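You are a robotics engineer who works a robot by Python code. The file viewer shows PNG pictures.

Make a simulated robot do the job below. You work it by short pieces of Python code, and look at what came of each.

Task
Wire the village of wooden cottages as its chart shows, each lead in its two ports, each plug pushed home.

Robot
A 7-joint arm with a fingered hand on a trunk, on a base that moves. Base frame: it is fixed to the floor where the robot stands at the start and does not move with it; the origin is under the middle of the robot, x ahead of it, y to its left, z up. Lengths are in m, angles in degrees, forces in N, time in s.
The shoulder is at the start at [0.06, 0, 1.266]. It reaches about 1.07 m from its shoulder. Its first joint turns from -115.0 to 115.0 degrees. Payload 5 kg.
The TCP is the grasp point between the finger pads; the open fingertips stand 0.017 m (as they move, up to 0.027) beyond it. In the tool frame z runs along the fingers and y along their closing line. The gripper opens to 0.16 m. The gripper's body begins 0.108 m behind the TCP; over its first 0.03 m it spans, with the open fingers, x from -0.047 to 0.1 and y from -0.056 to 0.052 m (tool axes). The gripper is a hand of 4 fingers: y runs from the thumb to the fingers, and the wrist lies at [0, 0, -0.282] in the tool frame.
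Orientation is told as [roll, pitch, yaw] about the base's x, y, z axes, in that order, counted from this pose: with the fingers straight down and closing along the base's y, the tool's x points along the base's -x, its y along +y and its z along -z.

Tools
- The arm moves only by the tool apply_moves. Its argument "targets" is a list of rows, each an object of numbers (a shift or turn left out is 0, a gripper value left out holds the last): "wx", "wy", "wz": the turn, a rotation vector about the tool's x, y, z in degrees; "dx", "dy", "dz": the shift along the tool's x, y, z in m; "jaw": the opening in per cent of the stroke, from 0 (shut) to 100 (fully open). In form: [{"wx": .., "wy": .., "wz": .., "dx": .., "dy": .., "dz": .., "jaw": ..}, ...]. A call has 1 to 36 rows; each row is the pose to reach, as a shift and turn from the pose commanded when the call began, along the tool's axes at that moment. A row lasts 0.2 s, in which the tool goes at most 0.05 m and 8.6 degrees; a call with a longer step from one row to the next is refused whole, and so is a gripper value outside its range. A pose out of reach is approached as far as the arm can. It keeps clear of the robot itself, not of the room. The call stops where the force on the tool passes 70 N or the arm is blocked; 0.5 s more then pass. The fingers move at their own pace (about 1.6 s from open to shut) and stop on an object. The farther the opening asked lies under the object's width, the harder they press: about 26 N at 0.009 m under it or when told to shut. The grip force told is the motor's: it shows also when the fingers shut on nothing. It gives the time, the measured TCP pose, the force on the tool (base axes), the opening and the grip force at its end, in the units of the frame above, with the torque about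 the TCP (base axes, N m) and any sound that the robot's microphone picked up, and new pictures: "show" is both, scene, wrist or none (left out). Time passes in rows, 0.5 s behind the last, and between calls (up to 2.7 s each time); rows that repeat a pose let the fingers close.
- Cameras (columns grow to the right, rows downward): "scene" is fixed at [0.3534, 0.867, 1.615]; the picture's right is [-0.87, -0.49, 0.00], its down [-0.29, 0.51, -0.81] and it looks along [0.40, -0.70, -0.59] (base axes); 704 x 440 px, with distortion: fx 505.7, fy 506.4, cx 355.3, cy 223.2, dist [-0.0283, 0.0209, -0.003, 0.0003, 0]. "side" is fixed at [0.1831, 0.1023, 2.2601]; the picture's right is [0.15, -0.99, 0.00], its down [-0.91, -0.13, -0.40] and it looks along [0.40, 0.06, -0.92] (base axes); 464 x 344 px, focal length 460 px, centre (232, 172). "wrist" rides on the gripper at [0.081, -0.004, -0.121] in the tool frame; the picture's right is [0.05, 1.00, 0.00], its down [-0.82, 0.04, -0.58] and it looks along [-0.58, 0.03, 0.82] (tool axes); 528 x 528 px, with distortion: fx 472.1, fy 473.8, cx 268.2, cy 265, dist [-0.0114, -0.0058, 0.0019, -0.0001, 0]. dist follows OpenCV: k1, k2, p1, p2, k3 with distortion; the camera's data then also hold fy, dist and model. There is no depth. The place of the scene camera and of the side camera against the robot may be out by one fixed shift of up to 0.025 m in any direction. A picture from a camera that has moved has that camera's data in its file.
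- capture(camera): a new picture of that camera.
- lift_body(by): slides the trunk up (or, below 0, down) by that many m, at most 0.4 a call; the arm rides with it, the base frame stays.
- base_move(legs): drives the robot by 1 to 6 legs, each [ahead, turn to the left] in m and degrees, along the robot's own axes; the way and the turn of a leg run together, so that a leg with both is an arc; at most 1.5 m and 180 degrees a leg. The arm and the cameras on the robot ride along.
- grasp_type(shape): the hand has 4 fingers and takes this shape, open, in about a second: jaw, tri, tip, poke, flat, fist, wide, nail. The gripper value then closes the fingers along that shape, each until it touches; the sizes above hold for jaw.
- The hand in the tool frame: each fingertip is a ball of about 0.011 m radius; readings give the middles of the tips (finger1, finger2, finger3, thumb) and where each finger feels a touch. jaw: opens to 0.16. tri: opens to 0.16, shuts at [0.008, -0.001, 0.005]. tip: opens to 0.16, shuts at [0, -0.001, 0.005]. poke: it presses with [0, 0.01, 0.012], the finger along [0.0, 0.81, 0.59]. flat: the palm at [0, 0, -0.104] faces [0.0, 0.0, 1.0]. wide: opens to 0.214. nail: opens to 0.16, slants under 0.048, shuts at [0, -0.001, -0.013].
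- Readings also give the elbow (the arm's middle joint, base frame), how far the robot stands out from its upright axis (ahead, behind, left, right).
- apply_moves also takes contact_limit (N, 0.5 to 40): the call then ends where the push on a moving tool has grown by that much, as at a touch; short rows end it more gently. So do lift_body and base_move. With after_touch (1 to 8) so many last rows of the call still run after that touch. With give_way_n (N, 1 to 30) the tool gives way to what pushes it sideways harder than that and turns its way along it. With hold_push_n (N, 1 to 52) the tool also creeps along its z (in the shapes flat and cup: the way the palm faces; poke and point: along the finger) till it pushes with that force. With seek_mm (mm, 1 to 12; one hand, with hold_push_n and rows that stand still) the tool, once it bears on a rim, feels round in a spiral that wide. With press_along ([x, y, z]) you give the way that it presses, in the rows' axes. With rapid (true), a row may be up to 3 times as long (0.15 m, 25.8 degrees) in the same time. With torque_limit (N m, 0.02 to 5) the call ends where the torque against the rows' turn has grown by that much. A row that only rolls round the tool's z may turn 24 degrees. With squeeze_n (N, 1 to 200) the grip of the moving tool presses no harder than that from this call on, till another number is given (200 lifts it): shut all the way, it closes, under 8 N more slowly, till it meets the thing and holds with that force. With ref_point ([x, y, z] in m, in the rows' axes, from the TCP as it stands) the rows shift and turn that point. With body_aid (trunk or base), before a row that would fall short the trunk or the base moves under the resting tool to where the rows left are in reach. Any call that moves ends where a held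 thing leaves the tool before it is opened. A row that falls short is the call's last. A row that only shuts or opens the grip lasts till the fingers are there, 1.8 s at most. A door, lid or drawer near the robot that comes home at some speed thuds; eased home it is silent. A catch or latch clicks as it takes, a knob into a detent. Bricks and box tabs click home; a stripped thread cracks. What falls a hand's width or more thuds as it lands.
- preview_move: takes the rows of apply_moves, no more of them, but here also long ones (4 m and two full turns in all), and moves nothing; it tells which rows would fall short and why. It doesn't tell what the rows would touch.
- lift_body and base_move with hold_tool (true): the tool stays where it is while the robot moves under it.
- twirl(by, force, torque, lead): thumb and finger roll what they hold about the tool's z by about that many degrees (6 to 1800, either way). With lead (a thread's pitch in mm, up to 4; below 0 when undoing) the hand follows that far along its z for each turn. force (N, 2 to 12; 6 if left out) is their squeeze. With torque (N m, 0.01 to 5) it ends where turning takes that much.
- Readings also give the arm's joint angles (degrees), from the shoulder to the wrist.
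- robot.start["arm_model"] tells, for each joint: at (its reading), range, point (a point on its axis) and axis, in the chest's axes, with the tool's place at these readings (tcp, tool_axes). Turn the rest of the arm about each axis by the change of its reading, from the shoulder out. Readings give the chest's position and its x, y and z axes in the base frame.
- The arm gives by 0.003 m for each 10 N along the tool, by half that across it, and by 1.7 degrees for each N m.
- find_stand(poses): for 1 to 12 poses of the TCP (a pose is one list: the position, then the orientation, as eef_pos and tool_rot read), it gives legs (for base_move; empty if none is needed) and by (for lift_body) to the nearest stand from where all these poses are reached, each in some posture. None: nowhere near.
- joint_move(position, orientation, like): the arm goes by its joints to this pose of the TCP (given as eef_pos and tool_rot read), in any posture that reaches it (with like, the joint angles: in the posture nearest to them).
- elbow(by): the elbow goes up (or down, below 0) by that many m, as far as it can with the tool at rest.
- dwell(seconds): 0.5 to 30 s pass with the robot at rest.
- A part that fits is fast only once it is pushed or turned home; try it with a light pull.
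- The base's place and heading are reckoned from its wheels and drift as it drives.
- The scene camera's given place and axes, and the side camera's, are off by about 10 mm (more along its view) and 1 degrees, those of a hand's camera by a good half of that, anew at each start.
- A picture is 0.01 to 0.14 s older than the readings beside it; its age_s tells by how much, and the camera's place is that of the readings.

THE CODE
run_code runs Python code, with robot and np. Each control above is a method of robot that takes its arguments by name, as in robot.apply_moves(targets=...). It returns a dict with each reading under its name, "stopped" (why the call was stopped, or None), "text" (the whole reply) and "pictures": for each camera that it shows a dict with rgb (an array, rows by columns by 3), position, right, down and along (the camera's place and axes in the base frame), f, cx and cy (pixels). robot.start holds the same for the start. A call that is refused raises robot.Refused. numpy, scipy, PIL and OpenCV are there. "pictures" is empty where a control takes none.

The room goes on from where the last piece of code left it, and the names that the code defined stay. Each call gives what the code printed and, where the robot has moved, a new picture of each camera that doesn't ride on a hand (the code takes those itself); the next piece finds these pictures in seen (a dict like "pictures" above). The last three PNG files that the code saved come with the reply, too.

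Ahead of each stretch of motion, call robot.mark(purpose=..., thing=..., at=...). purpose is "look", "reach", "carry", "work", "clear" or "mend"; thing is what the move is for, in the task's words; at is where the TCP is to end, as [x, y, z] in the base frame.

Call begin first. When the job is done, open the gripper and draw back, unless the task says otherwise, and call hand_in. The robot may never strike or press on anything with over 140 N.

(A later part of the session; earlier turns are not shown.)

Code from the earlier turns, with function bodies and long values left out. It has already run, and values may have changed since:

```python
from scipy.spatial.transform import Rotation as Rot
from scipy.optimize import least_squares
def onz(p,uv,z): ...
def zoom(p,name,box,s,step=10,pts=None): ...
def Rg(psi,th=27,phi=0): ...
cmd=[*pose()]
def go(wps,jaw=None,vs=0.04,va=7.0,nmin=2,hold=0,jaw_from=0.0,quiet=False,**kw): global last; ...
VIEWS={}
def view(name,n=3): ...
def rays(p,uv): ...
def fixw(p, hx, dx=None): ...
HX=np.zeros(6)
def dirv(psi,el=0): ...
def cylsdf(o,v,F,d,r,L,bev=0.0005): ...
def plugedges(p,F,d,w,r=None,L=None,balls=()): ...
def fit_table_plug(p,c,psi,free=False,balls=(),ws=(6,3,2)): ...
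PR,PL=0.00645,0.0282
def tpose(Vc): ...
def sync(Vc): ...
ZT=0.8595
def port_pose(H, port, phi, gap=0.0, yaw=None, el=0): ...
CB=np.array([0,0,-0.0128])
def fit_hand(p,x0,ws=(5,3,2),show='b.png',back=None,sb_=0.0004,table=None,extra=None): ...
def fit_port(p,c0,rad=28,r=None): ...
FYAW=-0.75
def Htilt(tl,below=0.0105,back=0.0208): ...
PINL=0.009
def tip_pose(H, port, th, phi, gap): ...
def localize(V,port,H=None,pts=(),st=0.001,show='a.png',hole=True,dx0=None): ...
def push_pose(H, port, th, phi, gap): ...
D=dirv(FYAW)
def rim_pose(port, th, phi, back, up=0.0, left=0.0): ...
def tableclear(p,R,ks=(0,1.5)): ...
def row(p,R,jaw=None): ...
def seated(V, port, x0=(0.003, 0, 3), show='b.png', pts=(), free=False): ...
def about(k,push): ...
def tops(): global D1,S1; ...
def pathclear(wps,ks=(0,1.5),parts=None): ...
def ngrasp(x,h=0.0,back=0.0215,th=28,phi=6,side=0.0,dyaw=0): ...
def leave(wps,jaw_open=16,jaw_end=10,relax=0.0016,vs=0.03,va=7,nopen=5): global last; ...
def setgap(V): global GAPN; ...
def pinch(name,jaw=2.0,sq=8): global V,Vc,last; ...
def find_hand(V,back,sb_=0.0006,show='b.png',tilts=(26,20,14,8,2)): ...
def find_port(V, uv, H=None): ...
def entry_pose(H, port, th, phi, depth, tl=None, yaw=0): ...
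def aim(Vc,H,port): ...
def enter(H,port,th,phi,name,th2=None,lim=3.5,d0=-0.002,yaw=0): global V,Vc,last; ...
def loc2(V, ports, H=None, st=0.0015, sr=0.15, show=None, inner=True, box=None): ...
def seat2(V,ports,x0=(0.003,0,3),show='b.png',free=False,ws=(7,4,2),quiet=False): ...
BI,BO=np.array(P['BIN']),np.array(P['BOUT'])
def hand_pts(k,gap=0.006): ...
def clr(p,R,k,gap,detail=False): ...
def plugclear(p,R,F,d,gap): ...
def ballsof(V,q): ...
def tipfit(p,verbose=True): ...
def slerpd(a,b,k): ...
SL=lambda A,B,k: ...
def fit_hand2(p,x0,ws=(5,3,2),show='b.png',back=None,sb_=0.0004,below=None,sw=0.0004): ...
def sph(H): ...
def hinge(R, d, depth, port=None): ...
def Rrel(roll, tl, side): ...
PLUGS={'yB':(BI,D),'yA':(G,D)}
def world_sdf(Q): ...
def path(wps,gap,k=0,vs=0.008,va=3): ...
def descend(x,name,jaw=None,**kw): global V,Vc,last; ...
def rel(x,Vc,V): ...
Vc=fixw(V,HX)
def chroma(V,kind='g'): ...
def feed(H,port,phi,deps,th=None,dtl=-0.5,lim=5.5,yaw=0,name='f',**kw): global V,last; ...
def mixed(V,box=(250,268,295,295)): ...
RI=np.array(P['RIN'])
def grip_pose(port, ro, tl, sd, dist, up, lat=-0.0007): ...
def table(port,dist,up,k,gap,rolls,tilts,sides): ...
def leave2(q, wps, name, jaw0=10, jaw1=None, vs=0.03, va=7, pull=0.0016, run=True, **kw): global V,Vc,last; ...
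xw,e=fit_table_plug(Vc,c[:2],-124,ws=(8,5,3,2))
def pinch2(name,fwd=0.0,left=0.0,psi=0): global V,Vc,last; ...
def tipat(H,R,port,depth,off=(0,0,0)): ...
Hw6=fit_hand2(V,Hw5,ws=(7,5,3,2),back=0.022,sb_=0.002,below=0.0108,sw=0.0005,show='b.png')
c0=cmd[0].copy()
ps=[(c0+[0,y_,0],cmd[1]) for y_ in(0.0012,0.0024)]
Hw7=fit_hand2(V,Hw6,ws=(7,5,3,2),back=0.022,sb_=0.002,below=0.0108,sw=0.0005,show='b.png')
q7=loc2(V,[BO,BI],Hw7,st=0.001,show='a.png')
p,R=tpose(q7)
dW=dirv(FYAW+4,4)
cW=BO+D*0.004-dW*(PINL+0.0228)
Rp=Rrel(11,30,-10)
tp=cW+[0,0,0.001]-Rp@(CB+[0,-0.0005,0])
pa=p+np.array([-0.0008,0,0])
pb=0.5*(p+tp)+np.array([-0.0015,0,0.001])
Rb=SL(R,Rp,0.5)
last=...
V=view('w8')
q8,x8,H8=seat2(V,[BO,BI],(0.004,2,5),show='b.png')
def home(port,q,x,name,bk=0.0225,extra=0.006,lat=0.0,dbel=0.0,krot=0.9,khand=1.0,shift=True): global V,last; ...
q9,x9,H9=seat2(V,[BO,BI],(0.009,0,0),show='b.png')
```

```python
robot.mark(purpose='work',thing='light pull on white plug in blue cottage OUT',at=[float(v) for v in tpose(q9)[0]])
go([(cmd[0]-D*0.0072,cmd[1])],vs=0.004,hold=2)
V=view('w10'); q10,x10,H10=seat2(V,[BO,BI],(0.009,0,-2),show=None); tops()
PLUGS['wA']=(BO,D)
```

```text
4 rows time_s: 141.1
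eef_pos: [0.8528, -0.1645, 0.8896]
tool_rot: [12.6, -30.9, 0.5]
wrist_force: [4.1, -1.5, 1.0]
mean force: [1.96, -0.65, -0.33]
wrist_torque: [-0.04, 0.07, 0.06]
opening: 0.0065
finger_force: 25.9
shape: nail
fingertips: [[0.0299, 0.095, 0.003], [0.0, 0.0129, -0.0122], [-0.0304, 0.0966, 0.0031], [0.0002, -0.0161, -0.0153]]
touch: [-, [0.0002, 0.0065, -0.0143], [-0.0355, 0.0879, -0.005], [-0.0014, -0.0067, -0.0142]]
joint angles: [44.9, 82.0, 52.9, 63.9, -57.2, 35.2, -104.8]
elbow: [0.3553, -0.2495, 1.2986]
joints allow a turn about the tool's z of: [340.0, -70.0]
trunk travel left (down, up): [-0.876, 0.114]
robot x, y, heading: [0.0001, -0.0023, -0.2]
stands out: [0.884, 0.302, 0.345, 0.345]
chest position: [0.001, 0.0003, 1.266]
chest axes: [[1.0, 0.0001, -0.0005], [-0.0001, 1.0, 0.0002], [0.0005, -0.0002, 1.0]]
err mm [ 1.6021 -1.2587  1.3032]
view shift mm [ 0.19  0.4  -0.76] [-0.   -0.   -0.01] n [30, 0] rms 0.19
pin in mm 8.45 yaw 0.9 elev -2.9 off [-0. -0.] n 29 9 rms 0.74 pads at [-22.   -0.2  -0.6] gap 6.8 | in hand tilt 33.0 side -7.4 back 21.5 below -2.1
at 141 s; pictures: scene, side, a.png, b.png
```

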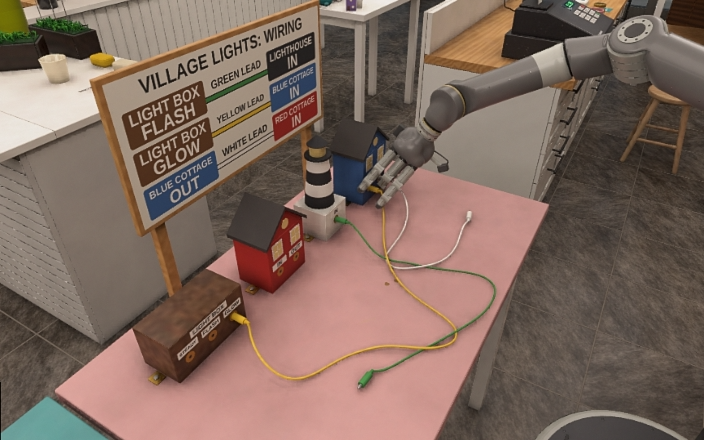

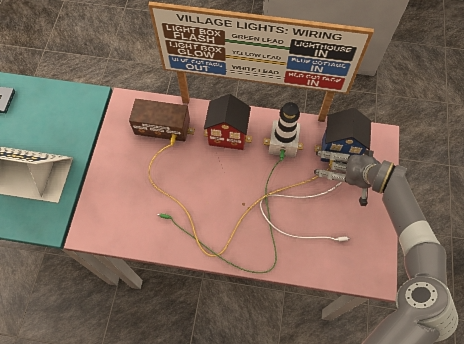

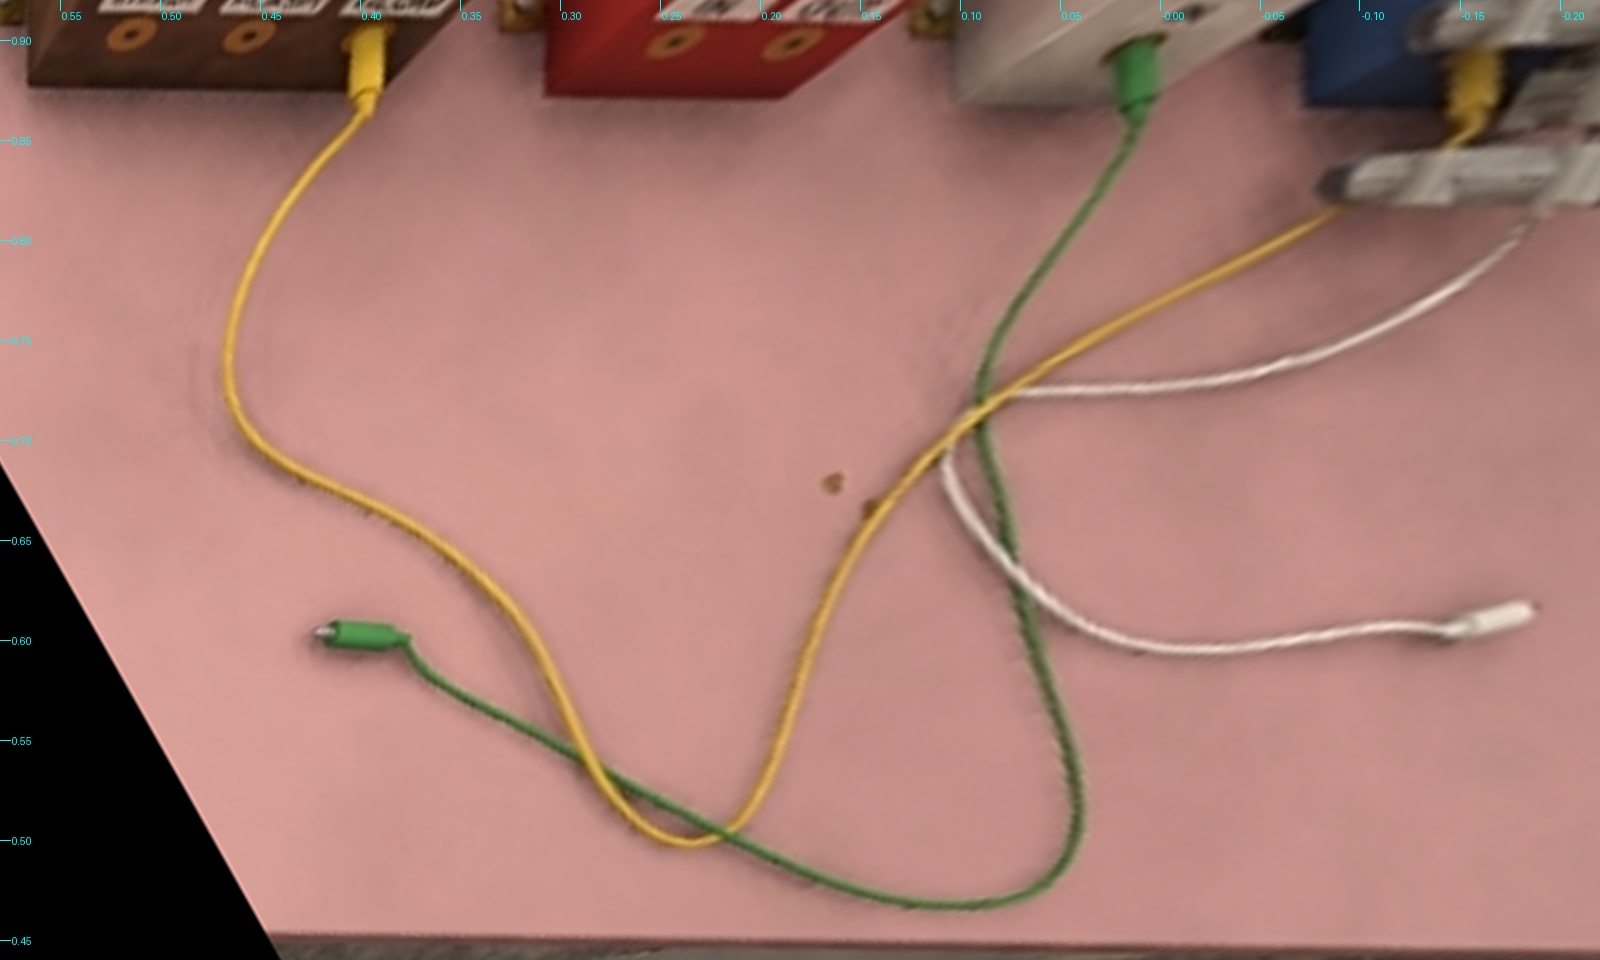

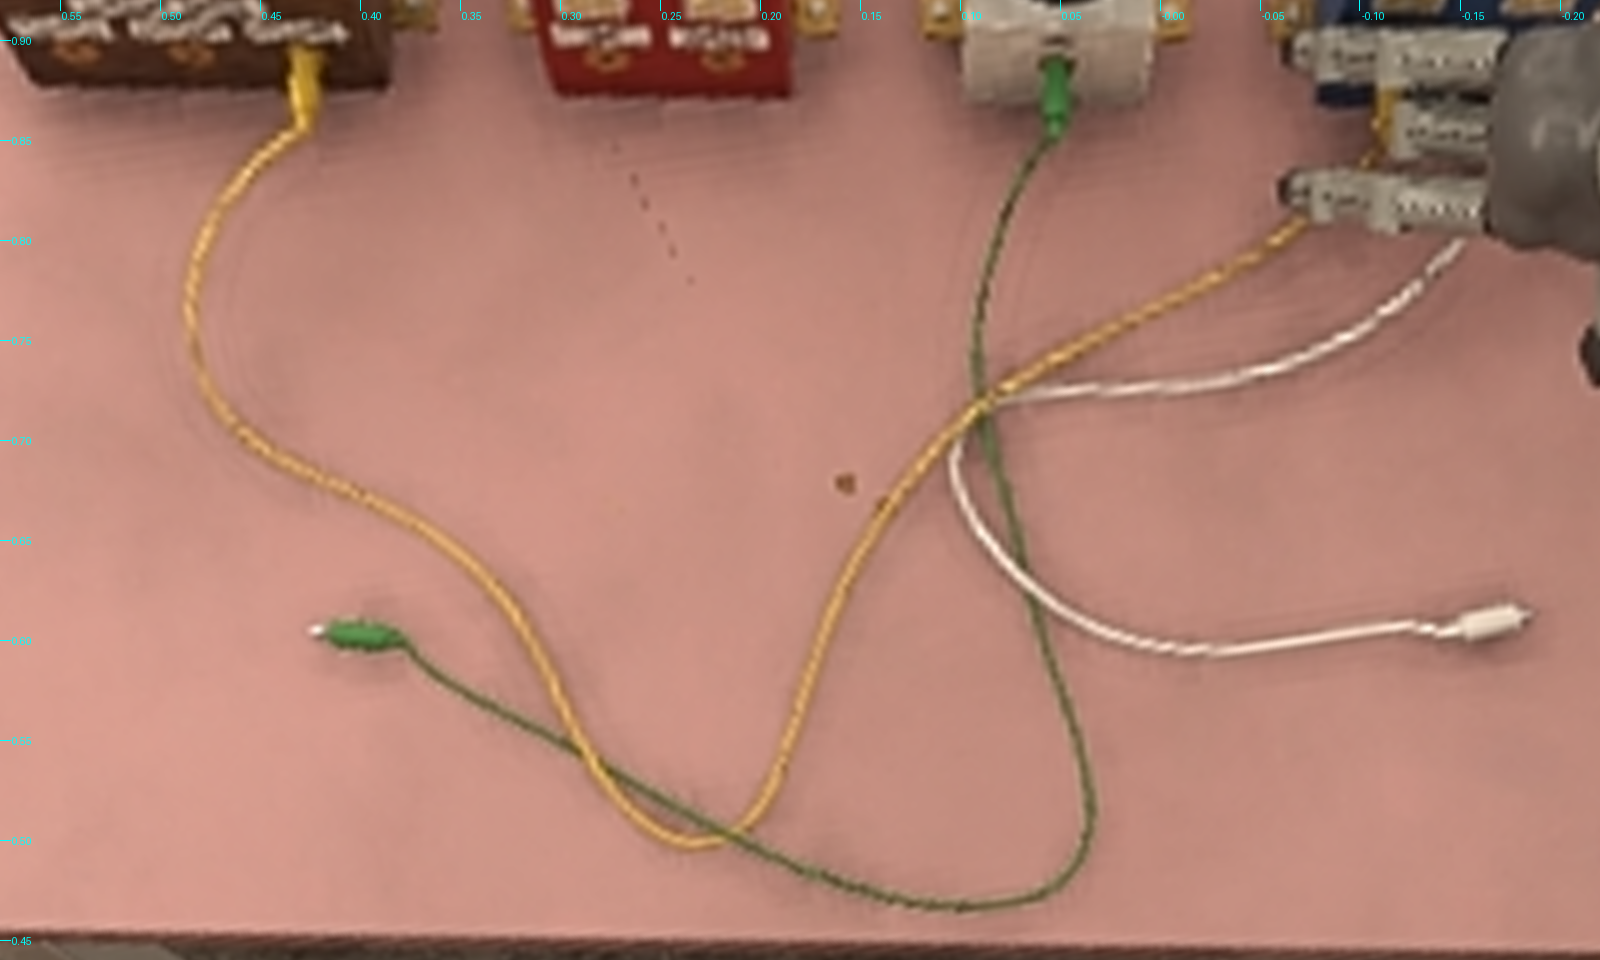

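```python
wB=np.array([0.6135,-0.169,-77.]); GAPN=np.array([0,0,-0.013])
tw,Rw=ngrasp(wB,0,back=0.0245,th=30,phi=6.5); pre=tw+[0,0,0.034]
p,R=tpose(q10); upv=R@np.array([-np.sin(np.radians(31)),0,-np.cos(np.radians(31))])
wps=[(p-D*0.008+upv*0.014,R),(p+[-0.06,-0.006,0.042],Rg(2,30,11)),(np.array([0.69,-0.168,0.93]),Rg(-38,30,9)),(pre,Rw)]
leave2(q10,wps,'v0',run=False)
robot.mark(purpose='reach',thing='white lead second plug',at=[float(v) for v in tw])
leave2(q10,wps,'v0',jaw0=10,jaw1=8,squeeze_n=20,pull=0.0015)
zoom(V,'a.png',(64,0,464,400),3,20)
```

```text
[('f2-wA', 1.3), ('f2-wA', 2.7), ('f2-wA', 5.9), ('th-wA', 10.3), ('f2-wA', 15.3), ('th-wA', 20.2), ('th-wA', 25.8), ('th-wA', 31.8)] ('th-table', 35.8) 16
every row is in reach
fingertips at the last pose, as now bent (base frame): [[0.7, -0.12, 0.892], [0.621, -0.157, 0.911], [0.71, -0.171, 0.923], [0.592, -0.162, 0.91]]
time_s: 145.3
eef_pos: [0.6128, -0.166, 0.8995]
tool_rot: [7.7, -29.7, -80.8]
wrist_force: [-0.2, -1.0, -0.5]
wrist_torque: [-0.01, -0.01, -0.01]
opening: 0.0124
finger_force: 0.0
shape: nail
fingertips: [[0.0304, 0.119, -0.0096], [-0.0001, 0.017, -0.0105], [-0.0291, 0.1252, -0.0149], [0.0003, -0.018, -0.0137]]
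joint angles: [-25.4, 55.6, -35.2, 110.5, -5.8, 10.5, -4.5]
elbow: [0.3774, 0.1244, 1.4567]
joints allow a turn about the tool's z of: [250.0, -220.0]
trunk travel left (down, up): [-0.876, 0.114]
robot x, y, heading: [0.0, -0.0023, -0.2]
stands out: [0.751, 0.302, 0.345, 0.345]
chest position: [-0.0, 0.0003, 1.2642]
chest axes: [[1.0, 0.0, 0.0], [0.0, 1.0, 0.0], [0.0, 0.0, 1.0]]
at 145 s; pictures: scene, side, a.png
```

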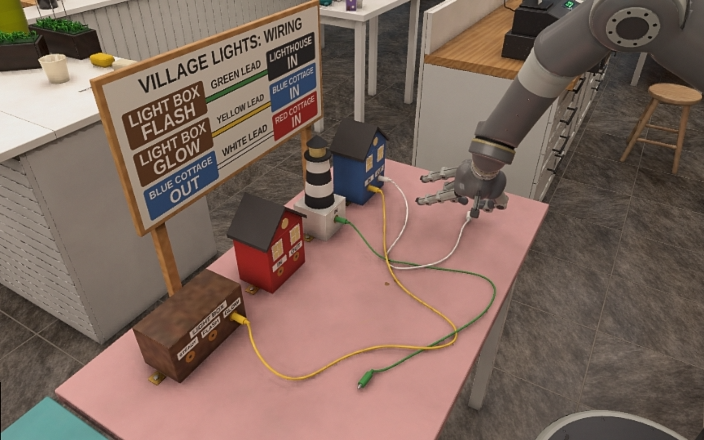

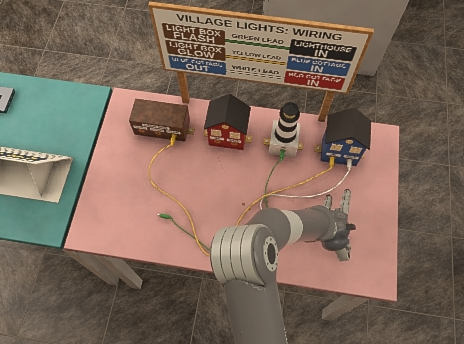

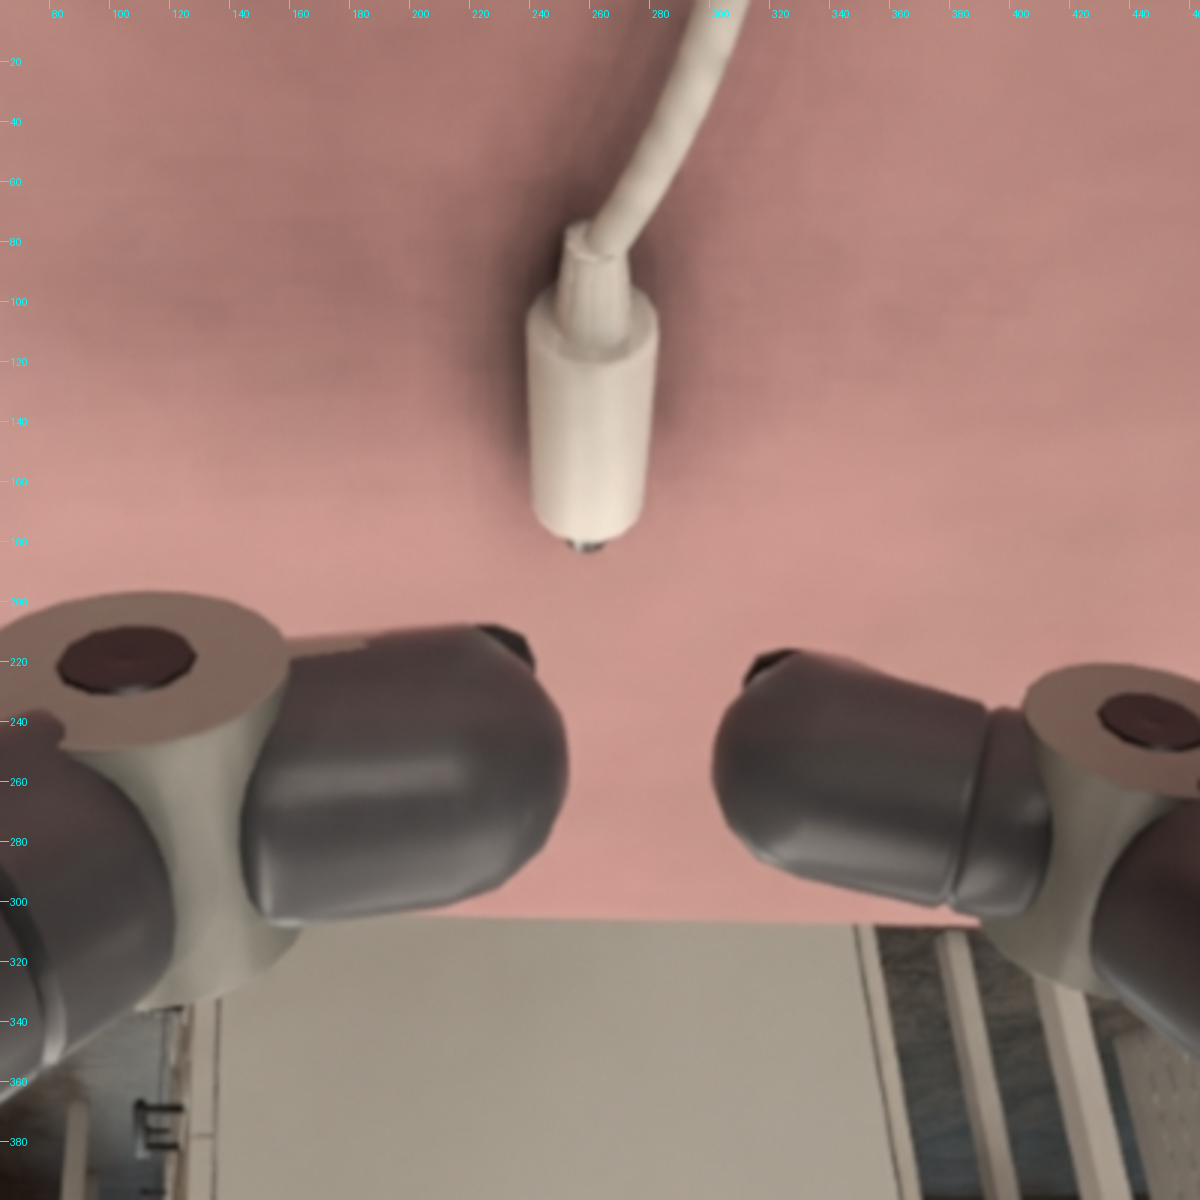

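```python
c=onz(Vc,(260,137),ZT+PR); xv,e=fit_table_plug(Vc,c[:2],-77,ws=(8,5,3,2)); fit_table_plug(Vc,xv[:2],xv[2],free=True,ws=(3,2))
def fit_lying(q,x0,balls=(),ws=(4,3,2)):
    # plug resting on its rear rim (nose up, e>0) or its front rim (e<0)
    def un(x):
        d=dirv(x[2],x[3]); e_=np.radians(x[3]); zc=ZT+PR*np.cos(e_)+PL/2*abs(np.sin(e_)); return np.array([x[0],x[1],zc])+d*PL/2,d
    x=np.r_[x0[:3],3.0]
    for w in ws:
        F,d=un(x); e=plugedges(q,F,d,w,balls=balls); o,v=rays(q,e)
        s=least_squares(lambda x:cylsdf(o,v,*un(x),PR,PL)/0.00015,x,loss='soft_l1',x_scale=[1e-3,1e-3,2,2]); x=s.x
    print('lying',x,'rms',np.sqrt(np.mean(s.fun**2)).round(2)); return x,e
xl,e=fit_lying(Vc,xv); zoom(V,'b.png',(200,55,330,200),6,20,e)
fit_lying(fixw(VIEWS['w0'],HX),xw);
```

```text
plug [  0.6112  -0.1653 -76.0638   0.0065   0.0282] rms mm 0.05251090989201164 77
plug [  0.6112  -0.1653 -76.0616   0.0065   0.0282] rms mm 0.051984425912736776 77
lying [  0.6112  -0.1652 -76.0256  -0.326 ] rms 0.34
lying [   0.6477   -0.1202 -123.1556   -0.9615] rms 0.34
at 145 s; pictures: b.png
```

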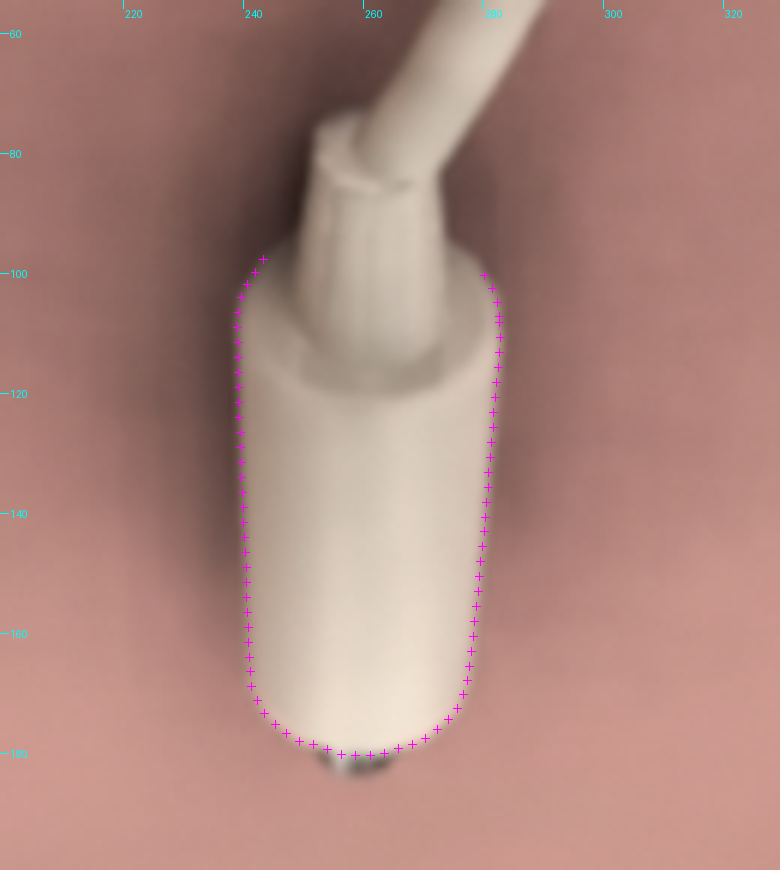

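```python
sync(Vc); setgap(V); print(GAPN)
descend(xv,'v1',back=0.024,th=30,phi=6.5)
xv1,e=fit_table_plug(Vc,xv[:2],xv[2],ws=(8,5,3,2),balls=ballsof(V,Vc)); zoom(V,'a.png',(140,140,400,340),4,20,e); rel(xv1,Vc,V)
```

```text
[ 0.      0.0007 -0.013 ]
time_s: 148.2
eef_pos: [0.6093, -0.161, 0.8636]
tool_rot: [7.7, -29.7, -80.1]
wrist_force: [0.7, -0.5, 1.4]
wrist_torque: [-0.01, 0.01, 0.0]
opening: 0.0124
finger_force: 0.1
shape: nail
fingertips: [[0.0297, 0.1235, -0.0151], [-0.0001, 0.017, -0.0105], [-0.0291, 0.1252, -0.0149], [0.0003, -0.018, -0.0137]]
touch: [-, -, -, [0.0078, -0.0199, -0.0017]]
joint angles: [-25.1, 60.0, -34.0, 109.4, -4.1, 7.2, -2.4]
elbow: [0.3855, 0.1275, 1.4303]
joints allow a turn about the tool's z of: [250.0, -230.0]
trunk travel left (down, up): [-0.873, 0.117]
robot x, y, heading: [0.0, -0.0023, -0.2]
stands out: [0.748, 0.302, 0.345, 0.345]
chest position: [0.0001, 0.0004, 1.2641]
chest axes: [[1.0, 0.0, 0.0], [0.0, 1.0, -0.0001], [0.0, 0.0001, 1.0]]
stopped in row 10: the force on the tool changed by as much as was asked; the commanded pose now lies on the row's line, as far along as the tool got
off the plan mm [ 0.729   0.9015 -0.6904]
plug [  0.6123  -0.1638 -75.959    0.0064   0.0282] rms mm 0.07949365085842323 57
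thumb, finger (back,left,height): [[24.0, -20.6, 13.7], [22.2, 16.3, 15.2]]
at 148 s; pictures: scene, side, a.png
```

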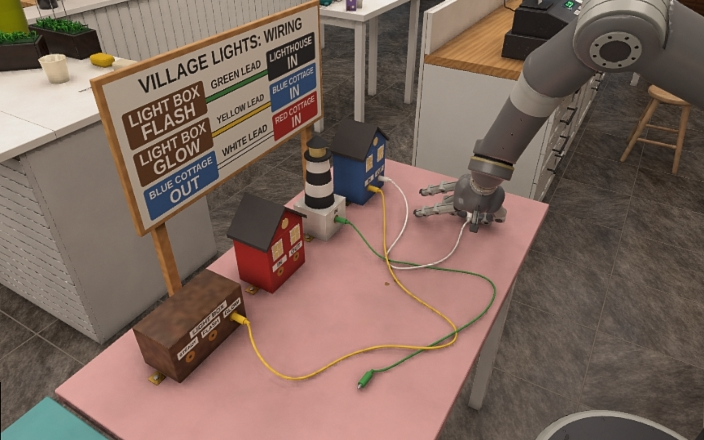

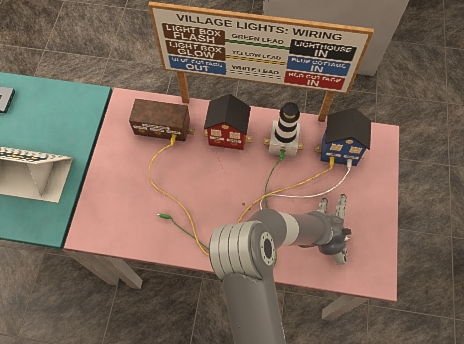

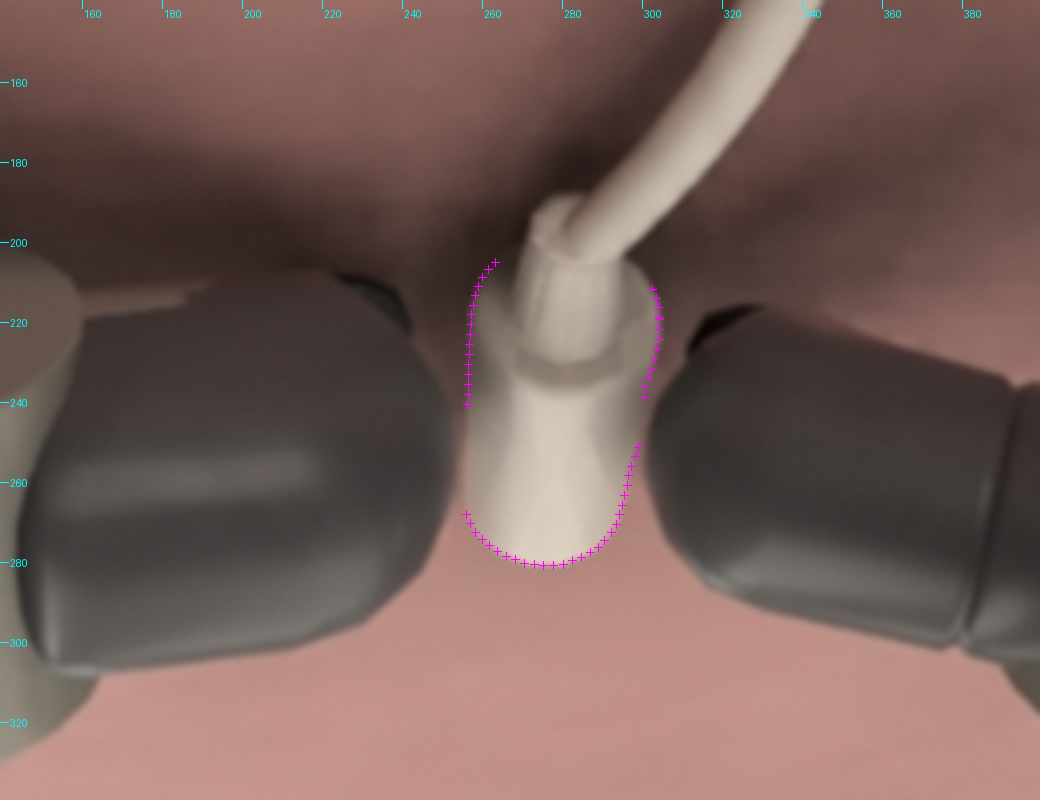

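```python
robot.mark(purpose="reach",thing="white lead's second plug",at=[0.609,-0.161,0.864])
pinch2('v2',fwd=-0.001,left=0.001,psi=xv1[2])
p,R=tpose(Vc); d=dirv(xv1[2]); F=np.array([xv1[0],xv1[1],ZT+PR])+d*PL/2; dt=R.T@d
H0=np.r_[R.T@(F-p),np.degrees(np.arctan2(dt[2],-dt[0])),np.degrees(np.arcsin(dt[1]))]; print(H0)
H=fit_hand(V,H0,table=(p,R),show='a.png')
H=fit_hand2(V,H,back=0.024,show='b.png')
from PIL import Image
Image.fromarray(V['rgb']).save('c.png')
```

```text
time_s: 150.2
eef_pos: [0.6099, -0.1601, 0.8638]
tool_rot: [7.9, -29.6, -80.3]
wrist_force: [-0.6, 0.2, 6.3]
mean force: [-0.23, -0.45, 5.15]
wrist_torque: [0.13, -0.21, 0.01]
opening: 0.005
finger_force: 13.8
shape: nail
fingertips: [[0.0298, 0.1158, -0.0066], [-0.0003, 0.0125, -0.0111], [-0.0307, 0.1114, -0.0033], [0.0004, -0.0165, -0.0139]]
touch: [[0.0352, 0.1148, 0.0002], [-0.0024, 0.0053, -0.0035], -, [0.0014, -0.0095, -0.0045]]
joint angles: [-25.3, 60.1, -34.0, 109.4, -4.0, 6.9, -2.2]
elbow: [0.3888, 0.1339, 1.4308]
joints allow a turn about the tool's z of: [250.0, -230.0]
trunk travel left (down, up): [-0.873, 0.117]
robot x, y, heading: [0.0, -0.0023, -0.2]
stands out: [0.737, 0.302, 0.345, 0.345]
chest position: [-0.0004, 0.0004, 1.2642]
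chest axes: [[1.0, 0.0, 0.0004], [0.0, 1.0, -0.0001], [-0.0004, 0.0001, 1.0]]
[-0.0177  0.0019  0.0066 30.0177  0.445 ]
held [-0.0164 -0.0008  0.0055 25.4432 -8.1823] n 27 1 rms 1.06 back 22.5 below 9.4
held [-0.0184 -0.0008  0.0073 20.4637 -7.3286] dr -0.12 n 27 9 rms 1.17 back 24.1 below 12.3
at 150 s; pictures: scene, side, a.png, b.png, c.png
```

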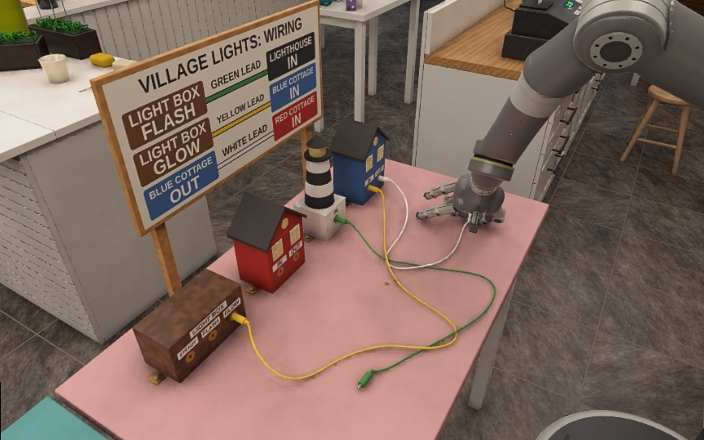

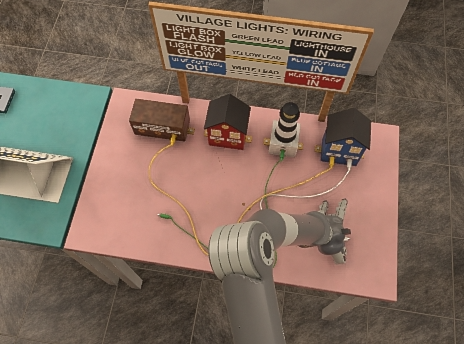

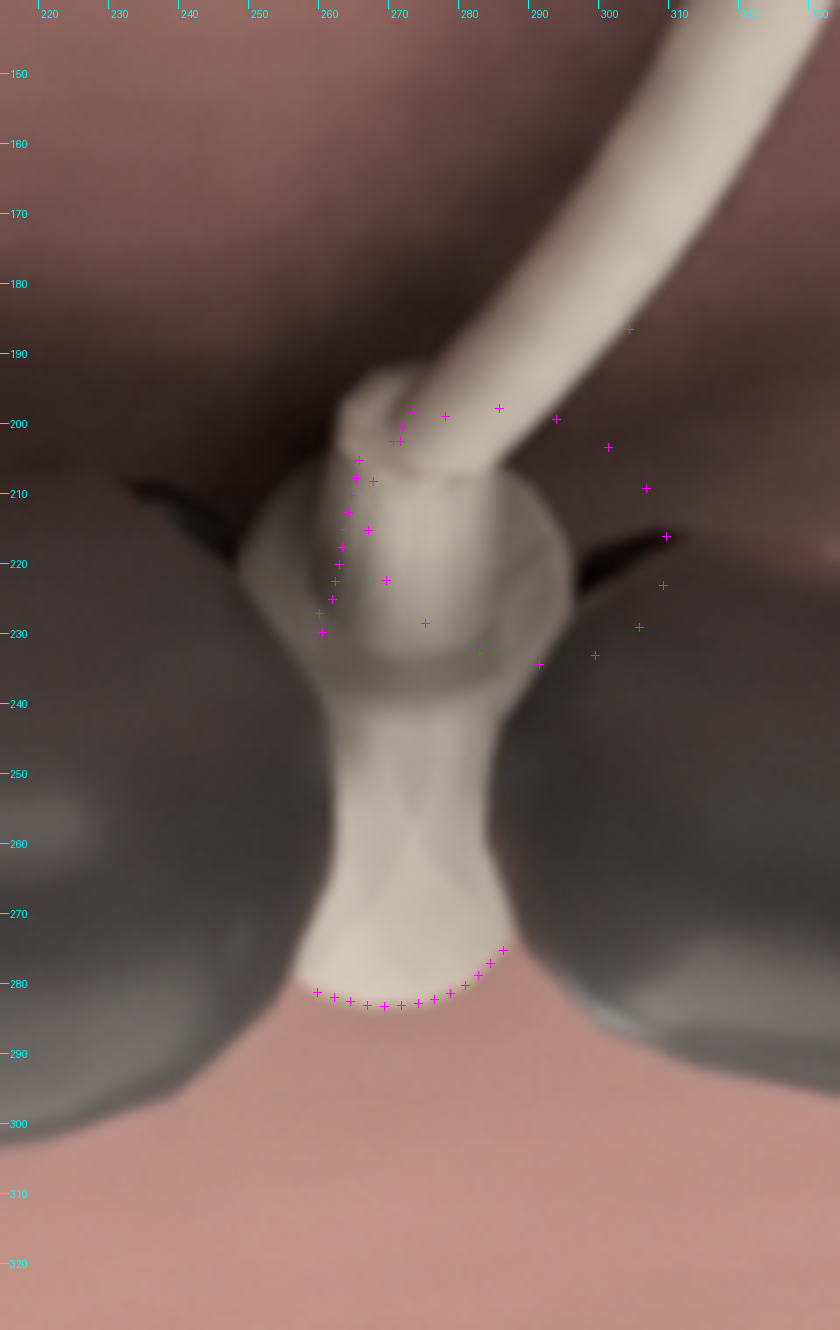

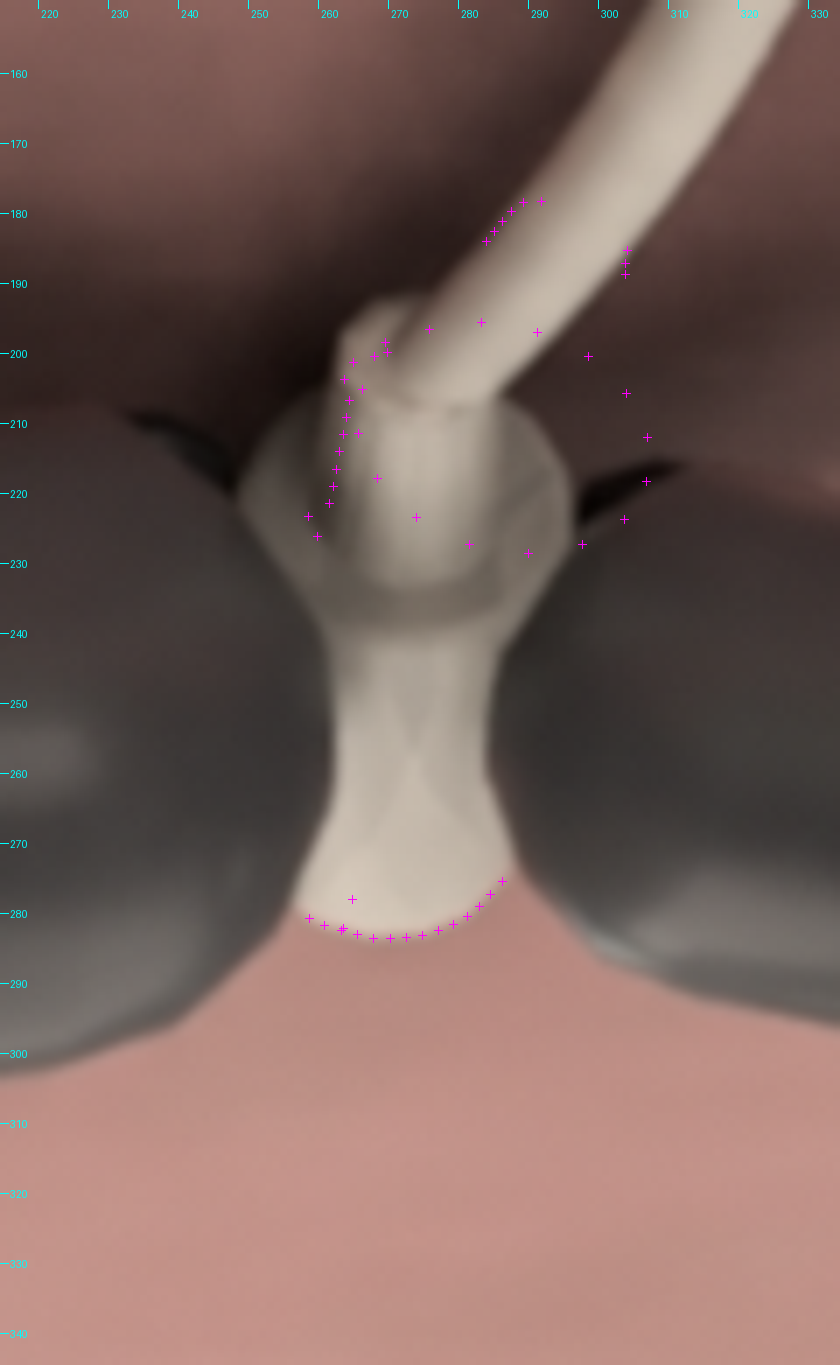

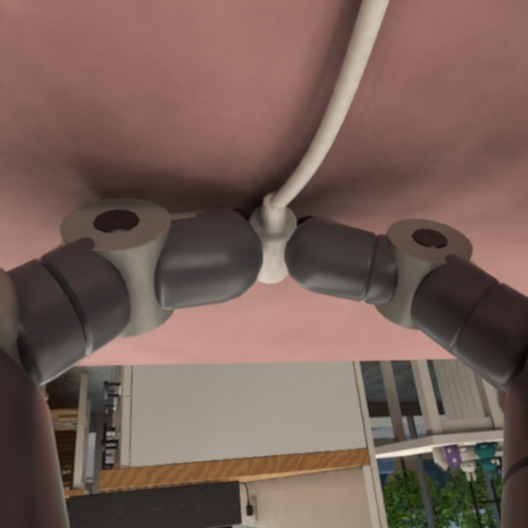

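```python
H0=np.r_[-0.0165,-0.0009,0.0060,30,-1.5]
H=fit_hand(V,H0,table=(p,R),show='a.png',ws=(4,3,2))
H2=fit_hand2(V,H,back=0.0235,show='b.png',ws=(3,2))
print(tipfit(V))
```

```text
held [-0.0159 -0.0006  0.0052 31.0259  0.828 ] n 20 9 rms 0.54 back 22.9 below 7.3
held [-0.0163 -0.0006  0.0057 30.7775  0.9538] dr -0.04 n 19 9 rms 0.31 back 23.5 below 7.5
[[-0.0002 -0.0165 -0.0139]
 [-0.0004  0.0137 -0.0111]]
at 150 s; pictures: a.png, b.png
```

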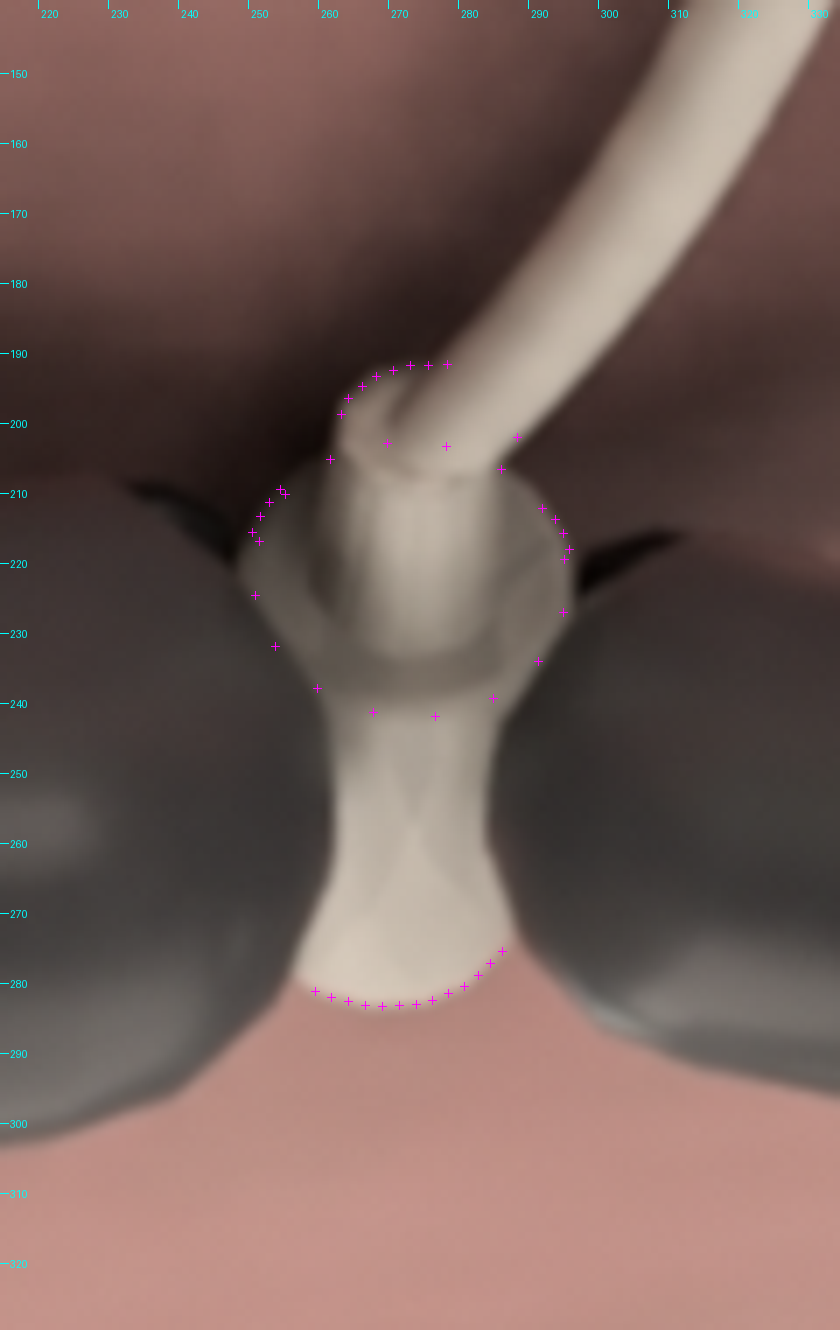

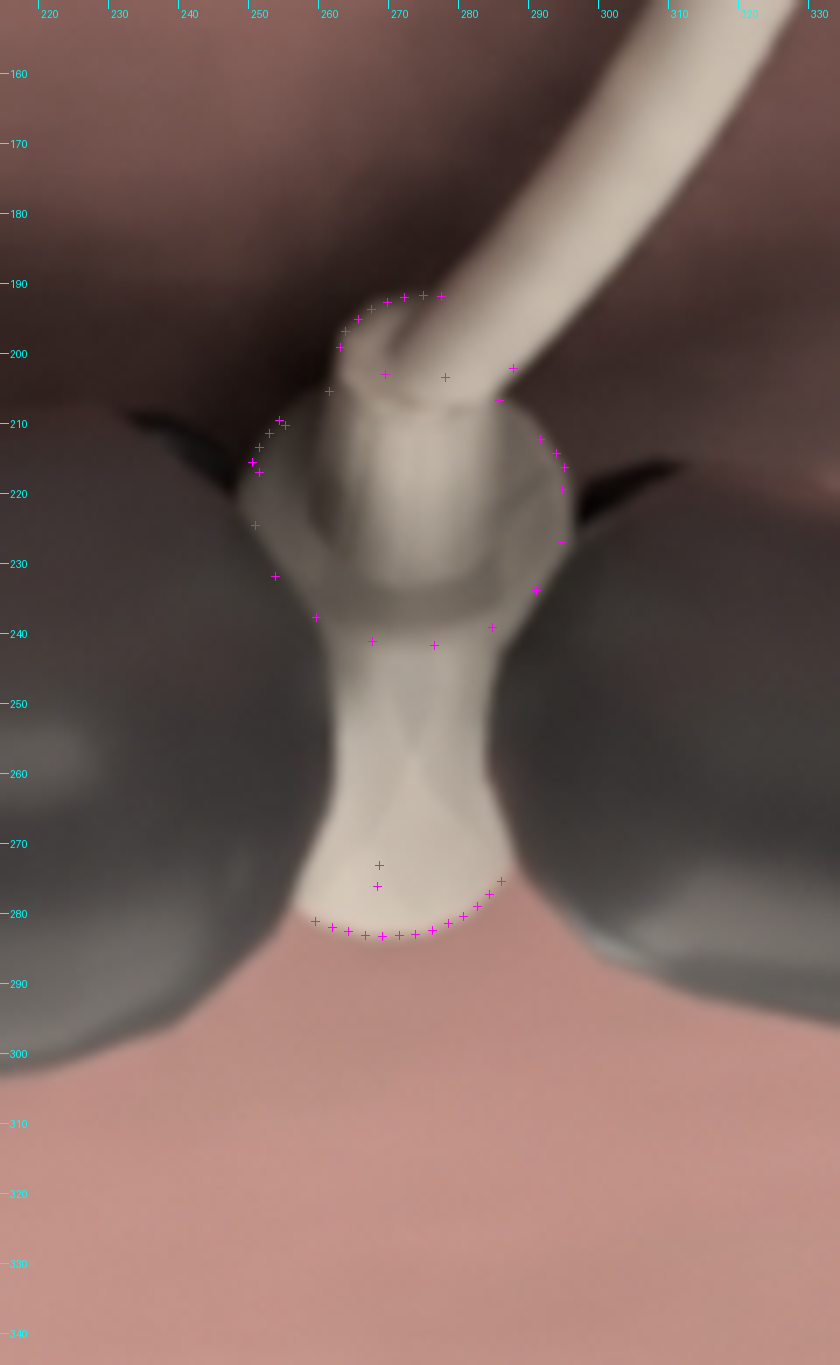

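```python
H=H2.copy()
tops()
print('entry (pin 4 mm in)')
for tl in (27,30):
  for sd in (0,-3,-6):
    print(tl,sd,' '.join('%d:%s %.0f/%s %.0f'%((ro,)+clr(*grip_pose(RI,ro,tl,sd,0.0285,0.0095),1.5,0.006)+clr(*grip_pose(RI,ro,tl,sd,0.0285,0.0095),0,0.016)) for ro in (6,10,14,18,22)))
print('regrip open'); table(RI,0.028,0.0005,0,0.016,(10,14,18,22,26),(27,30),(0,-3,-6))
print('home'); table(RI,0.022,0.0005,1.2,0.010,(10,14,18,22,26),(27,30),(0,-3,-6))
```

```text
entry (pin 4 mm in)
27 0 6:f3-box 8/f3-box -8 10:f3-box 9/f3-box -8 14:f3-redroof 7/f3-box -7 18:f3-redroof 4/f3-box 0 22:f3-redroof 1/f3-box 9
27 -3 6:f3-box 6/f3-box -2 10:f3-box 8/f3-box -2 14:f3-box 10/f3-box -1 18:f3-redroof 7/f3-box 4 22:f3-redroof 5/f3-box 11
27 -6 6:f3-box 5/f3-box 5 10:f3-box 7/f3-box 5 14:f3-box 9/f3-box 5 18:f3-redroof 11/f3-box 9 22:f3-redroof 8/th-red 14
30 0 6:f3-box 8/f3-box -7 10:f3-box 10/f3-box -7 14:f3-redroof 10/f3-box -6 18:f3-redroof 6/f3-box 2 22:f3-redroof 3/f3-box 10
30 -3 6:f3-box 6/f3-box -1 10:f3-box 8/f3-box -1 14:f3-box 10/f3-box 0 18:f3-redroof 10/f3-box 5 22:f3-redroof 7/f3-box 12
30 -6 6:f3-box 6/f3-box 6 10:f3-box 7/f3-box 6 14:f3-box 9/f3-box 6 18:f3-box 12/f3-box 10 22:f3-redroof 10/th-red 14
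regrip open
tilt 27 side 0 10:f3-box -8 14:f3-box -8 18:f3-box -7 22:f3-box 0 26:f3-box 9
tilt 27 side -3 10:f3-box -2 14:f3-box -2 18:f3-box -2 22:f3-box 3 26:f3-box 10
tilt 27 side -6 10:f3-box 5 14:f3-box 5 18:f3-box 5 22:f3-box 8 26:th-red 13
tilt 30 side 0 10:f3-box -8 14:f3-box -8 18:f3-box -6 22:f3-box 2 26:f3-box 10
tilt 30 side -3 10:f3-box -1 14:f3-box -1 18:f3-box -0 22:f3-box 5 26:f3-box 12
tilt 30 side -6 10:f3-box 5 14:f3-box 5 18:f3-box 6 22:f3-box 9 26:th-red 14
home
tilt 27 side 0 10:f3-box 3 14:f3-redroof 3 18:f3-redroof 1 22:f3-redroof -1 26:f3-redroof -4
tilt 27 side -3 10:f3-box 1 14:f3-box 3 18:f3-redroof 4 22:f3-redroof 2 26:f3-redroof -0
tilt 27 side -6 10:f3-box -0 14:f3-box 1 18:f3-box 3 22:f3-redroof 6 26:f3-redroof 4
tilt 30 side 0 10:f3-box 3 14:f3-box 5 18:f3-redroof 4 22:f3-redroof 2 26:f3-redroof -1
tilt 30 side -3 10:f3-box 1 14:f3-box 3 18:f3-box 5 22:f3-redroof 5 26:f3-redroof 2
tilt 30 side -6 10:f3-box -0 14:f3-box 2 18:f3-box 4 22:f3-box 7 26:f3-redroof 6
at 150 s; pictures: a.png, b.png
```

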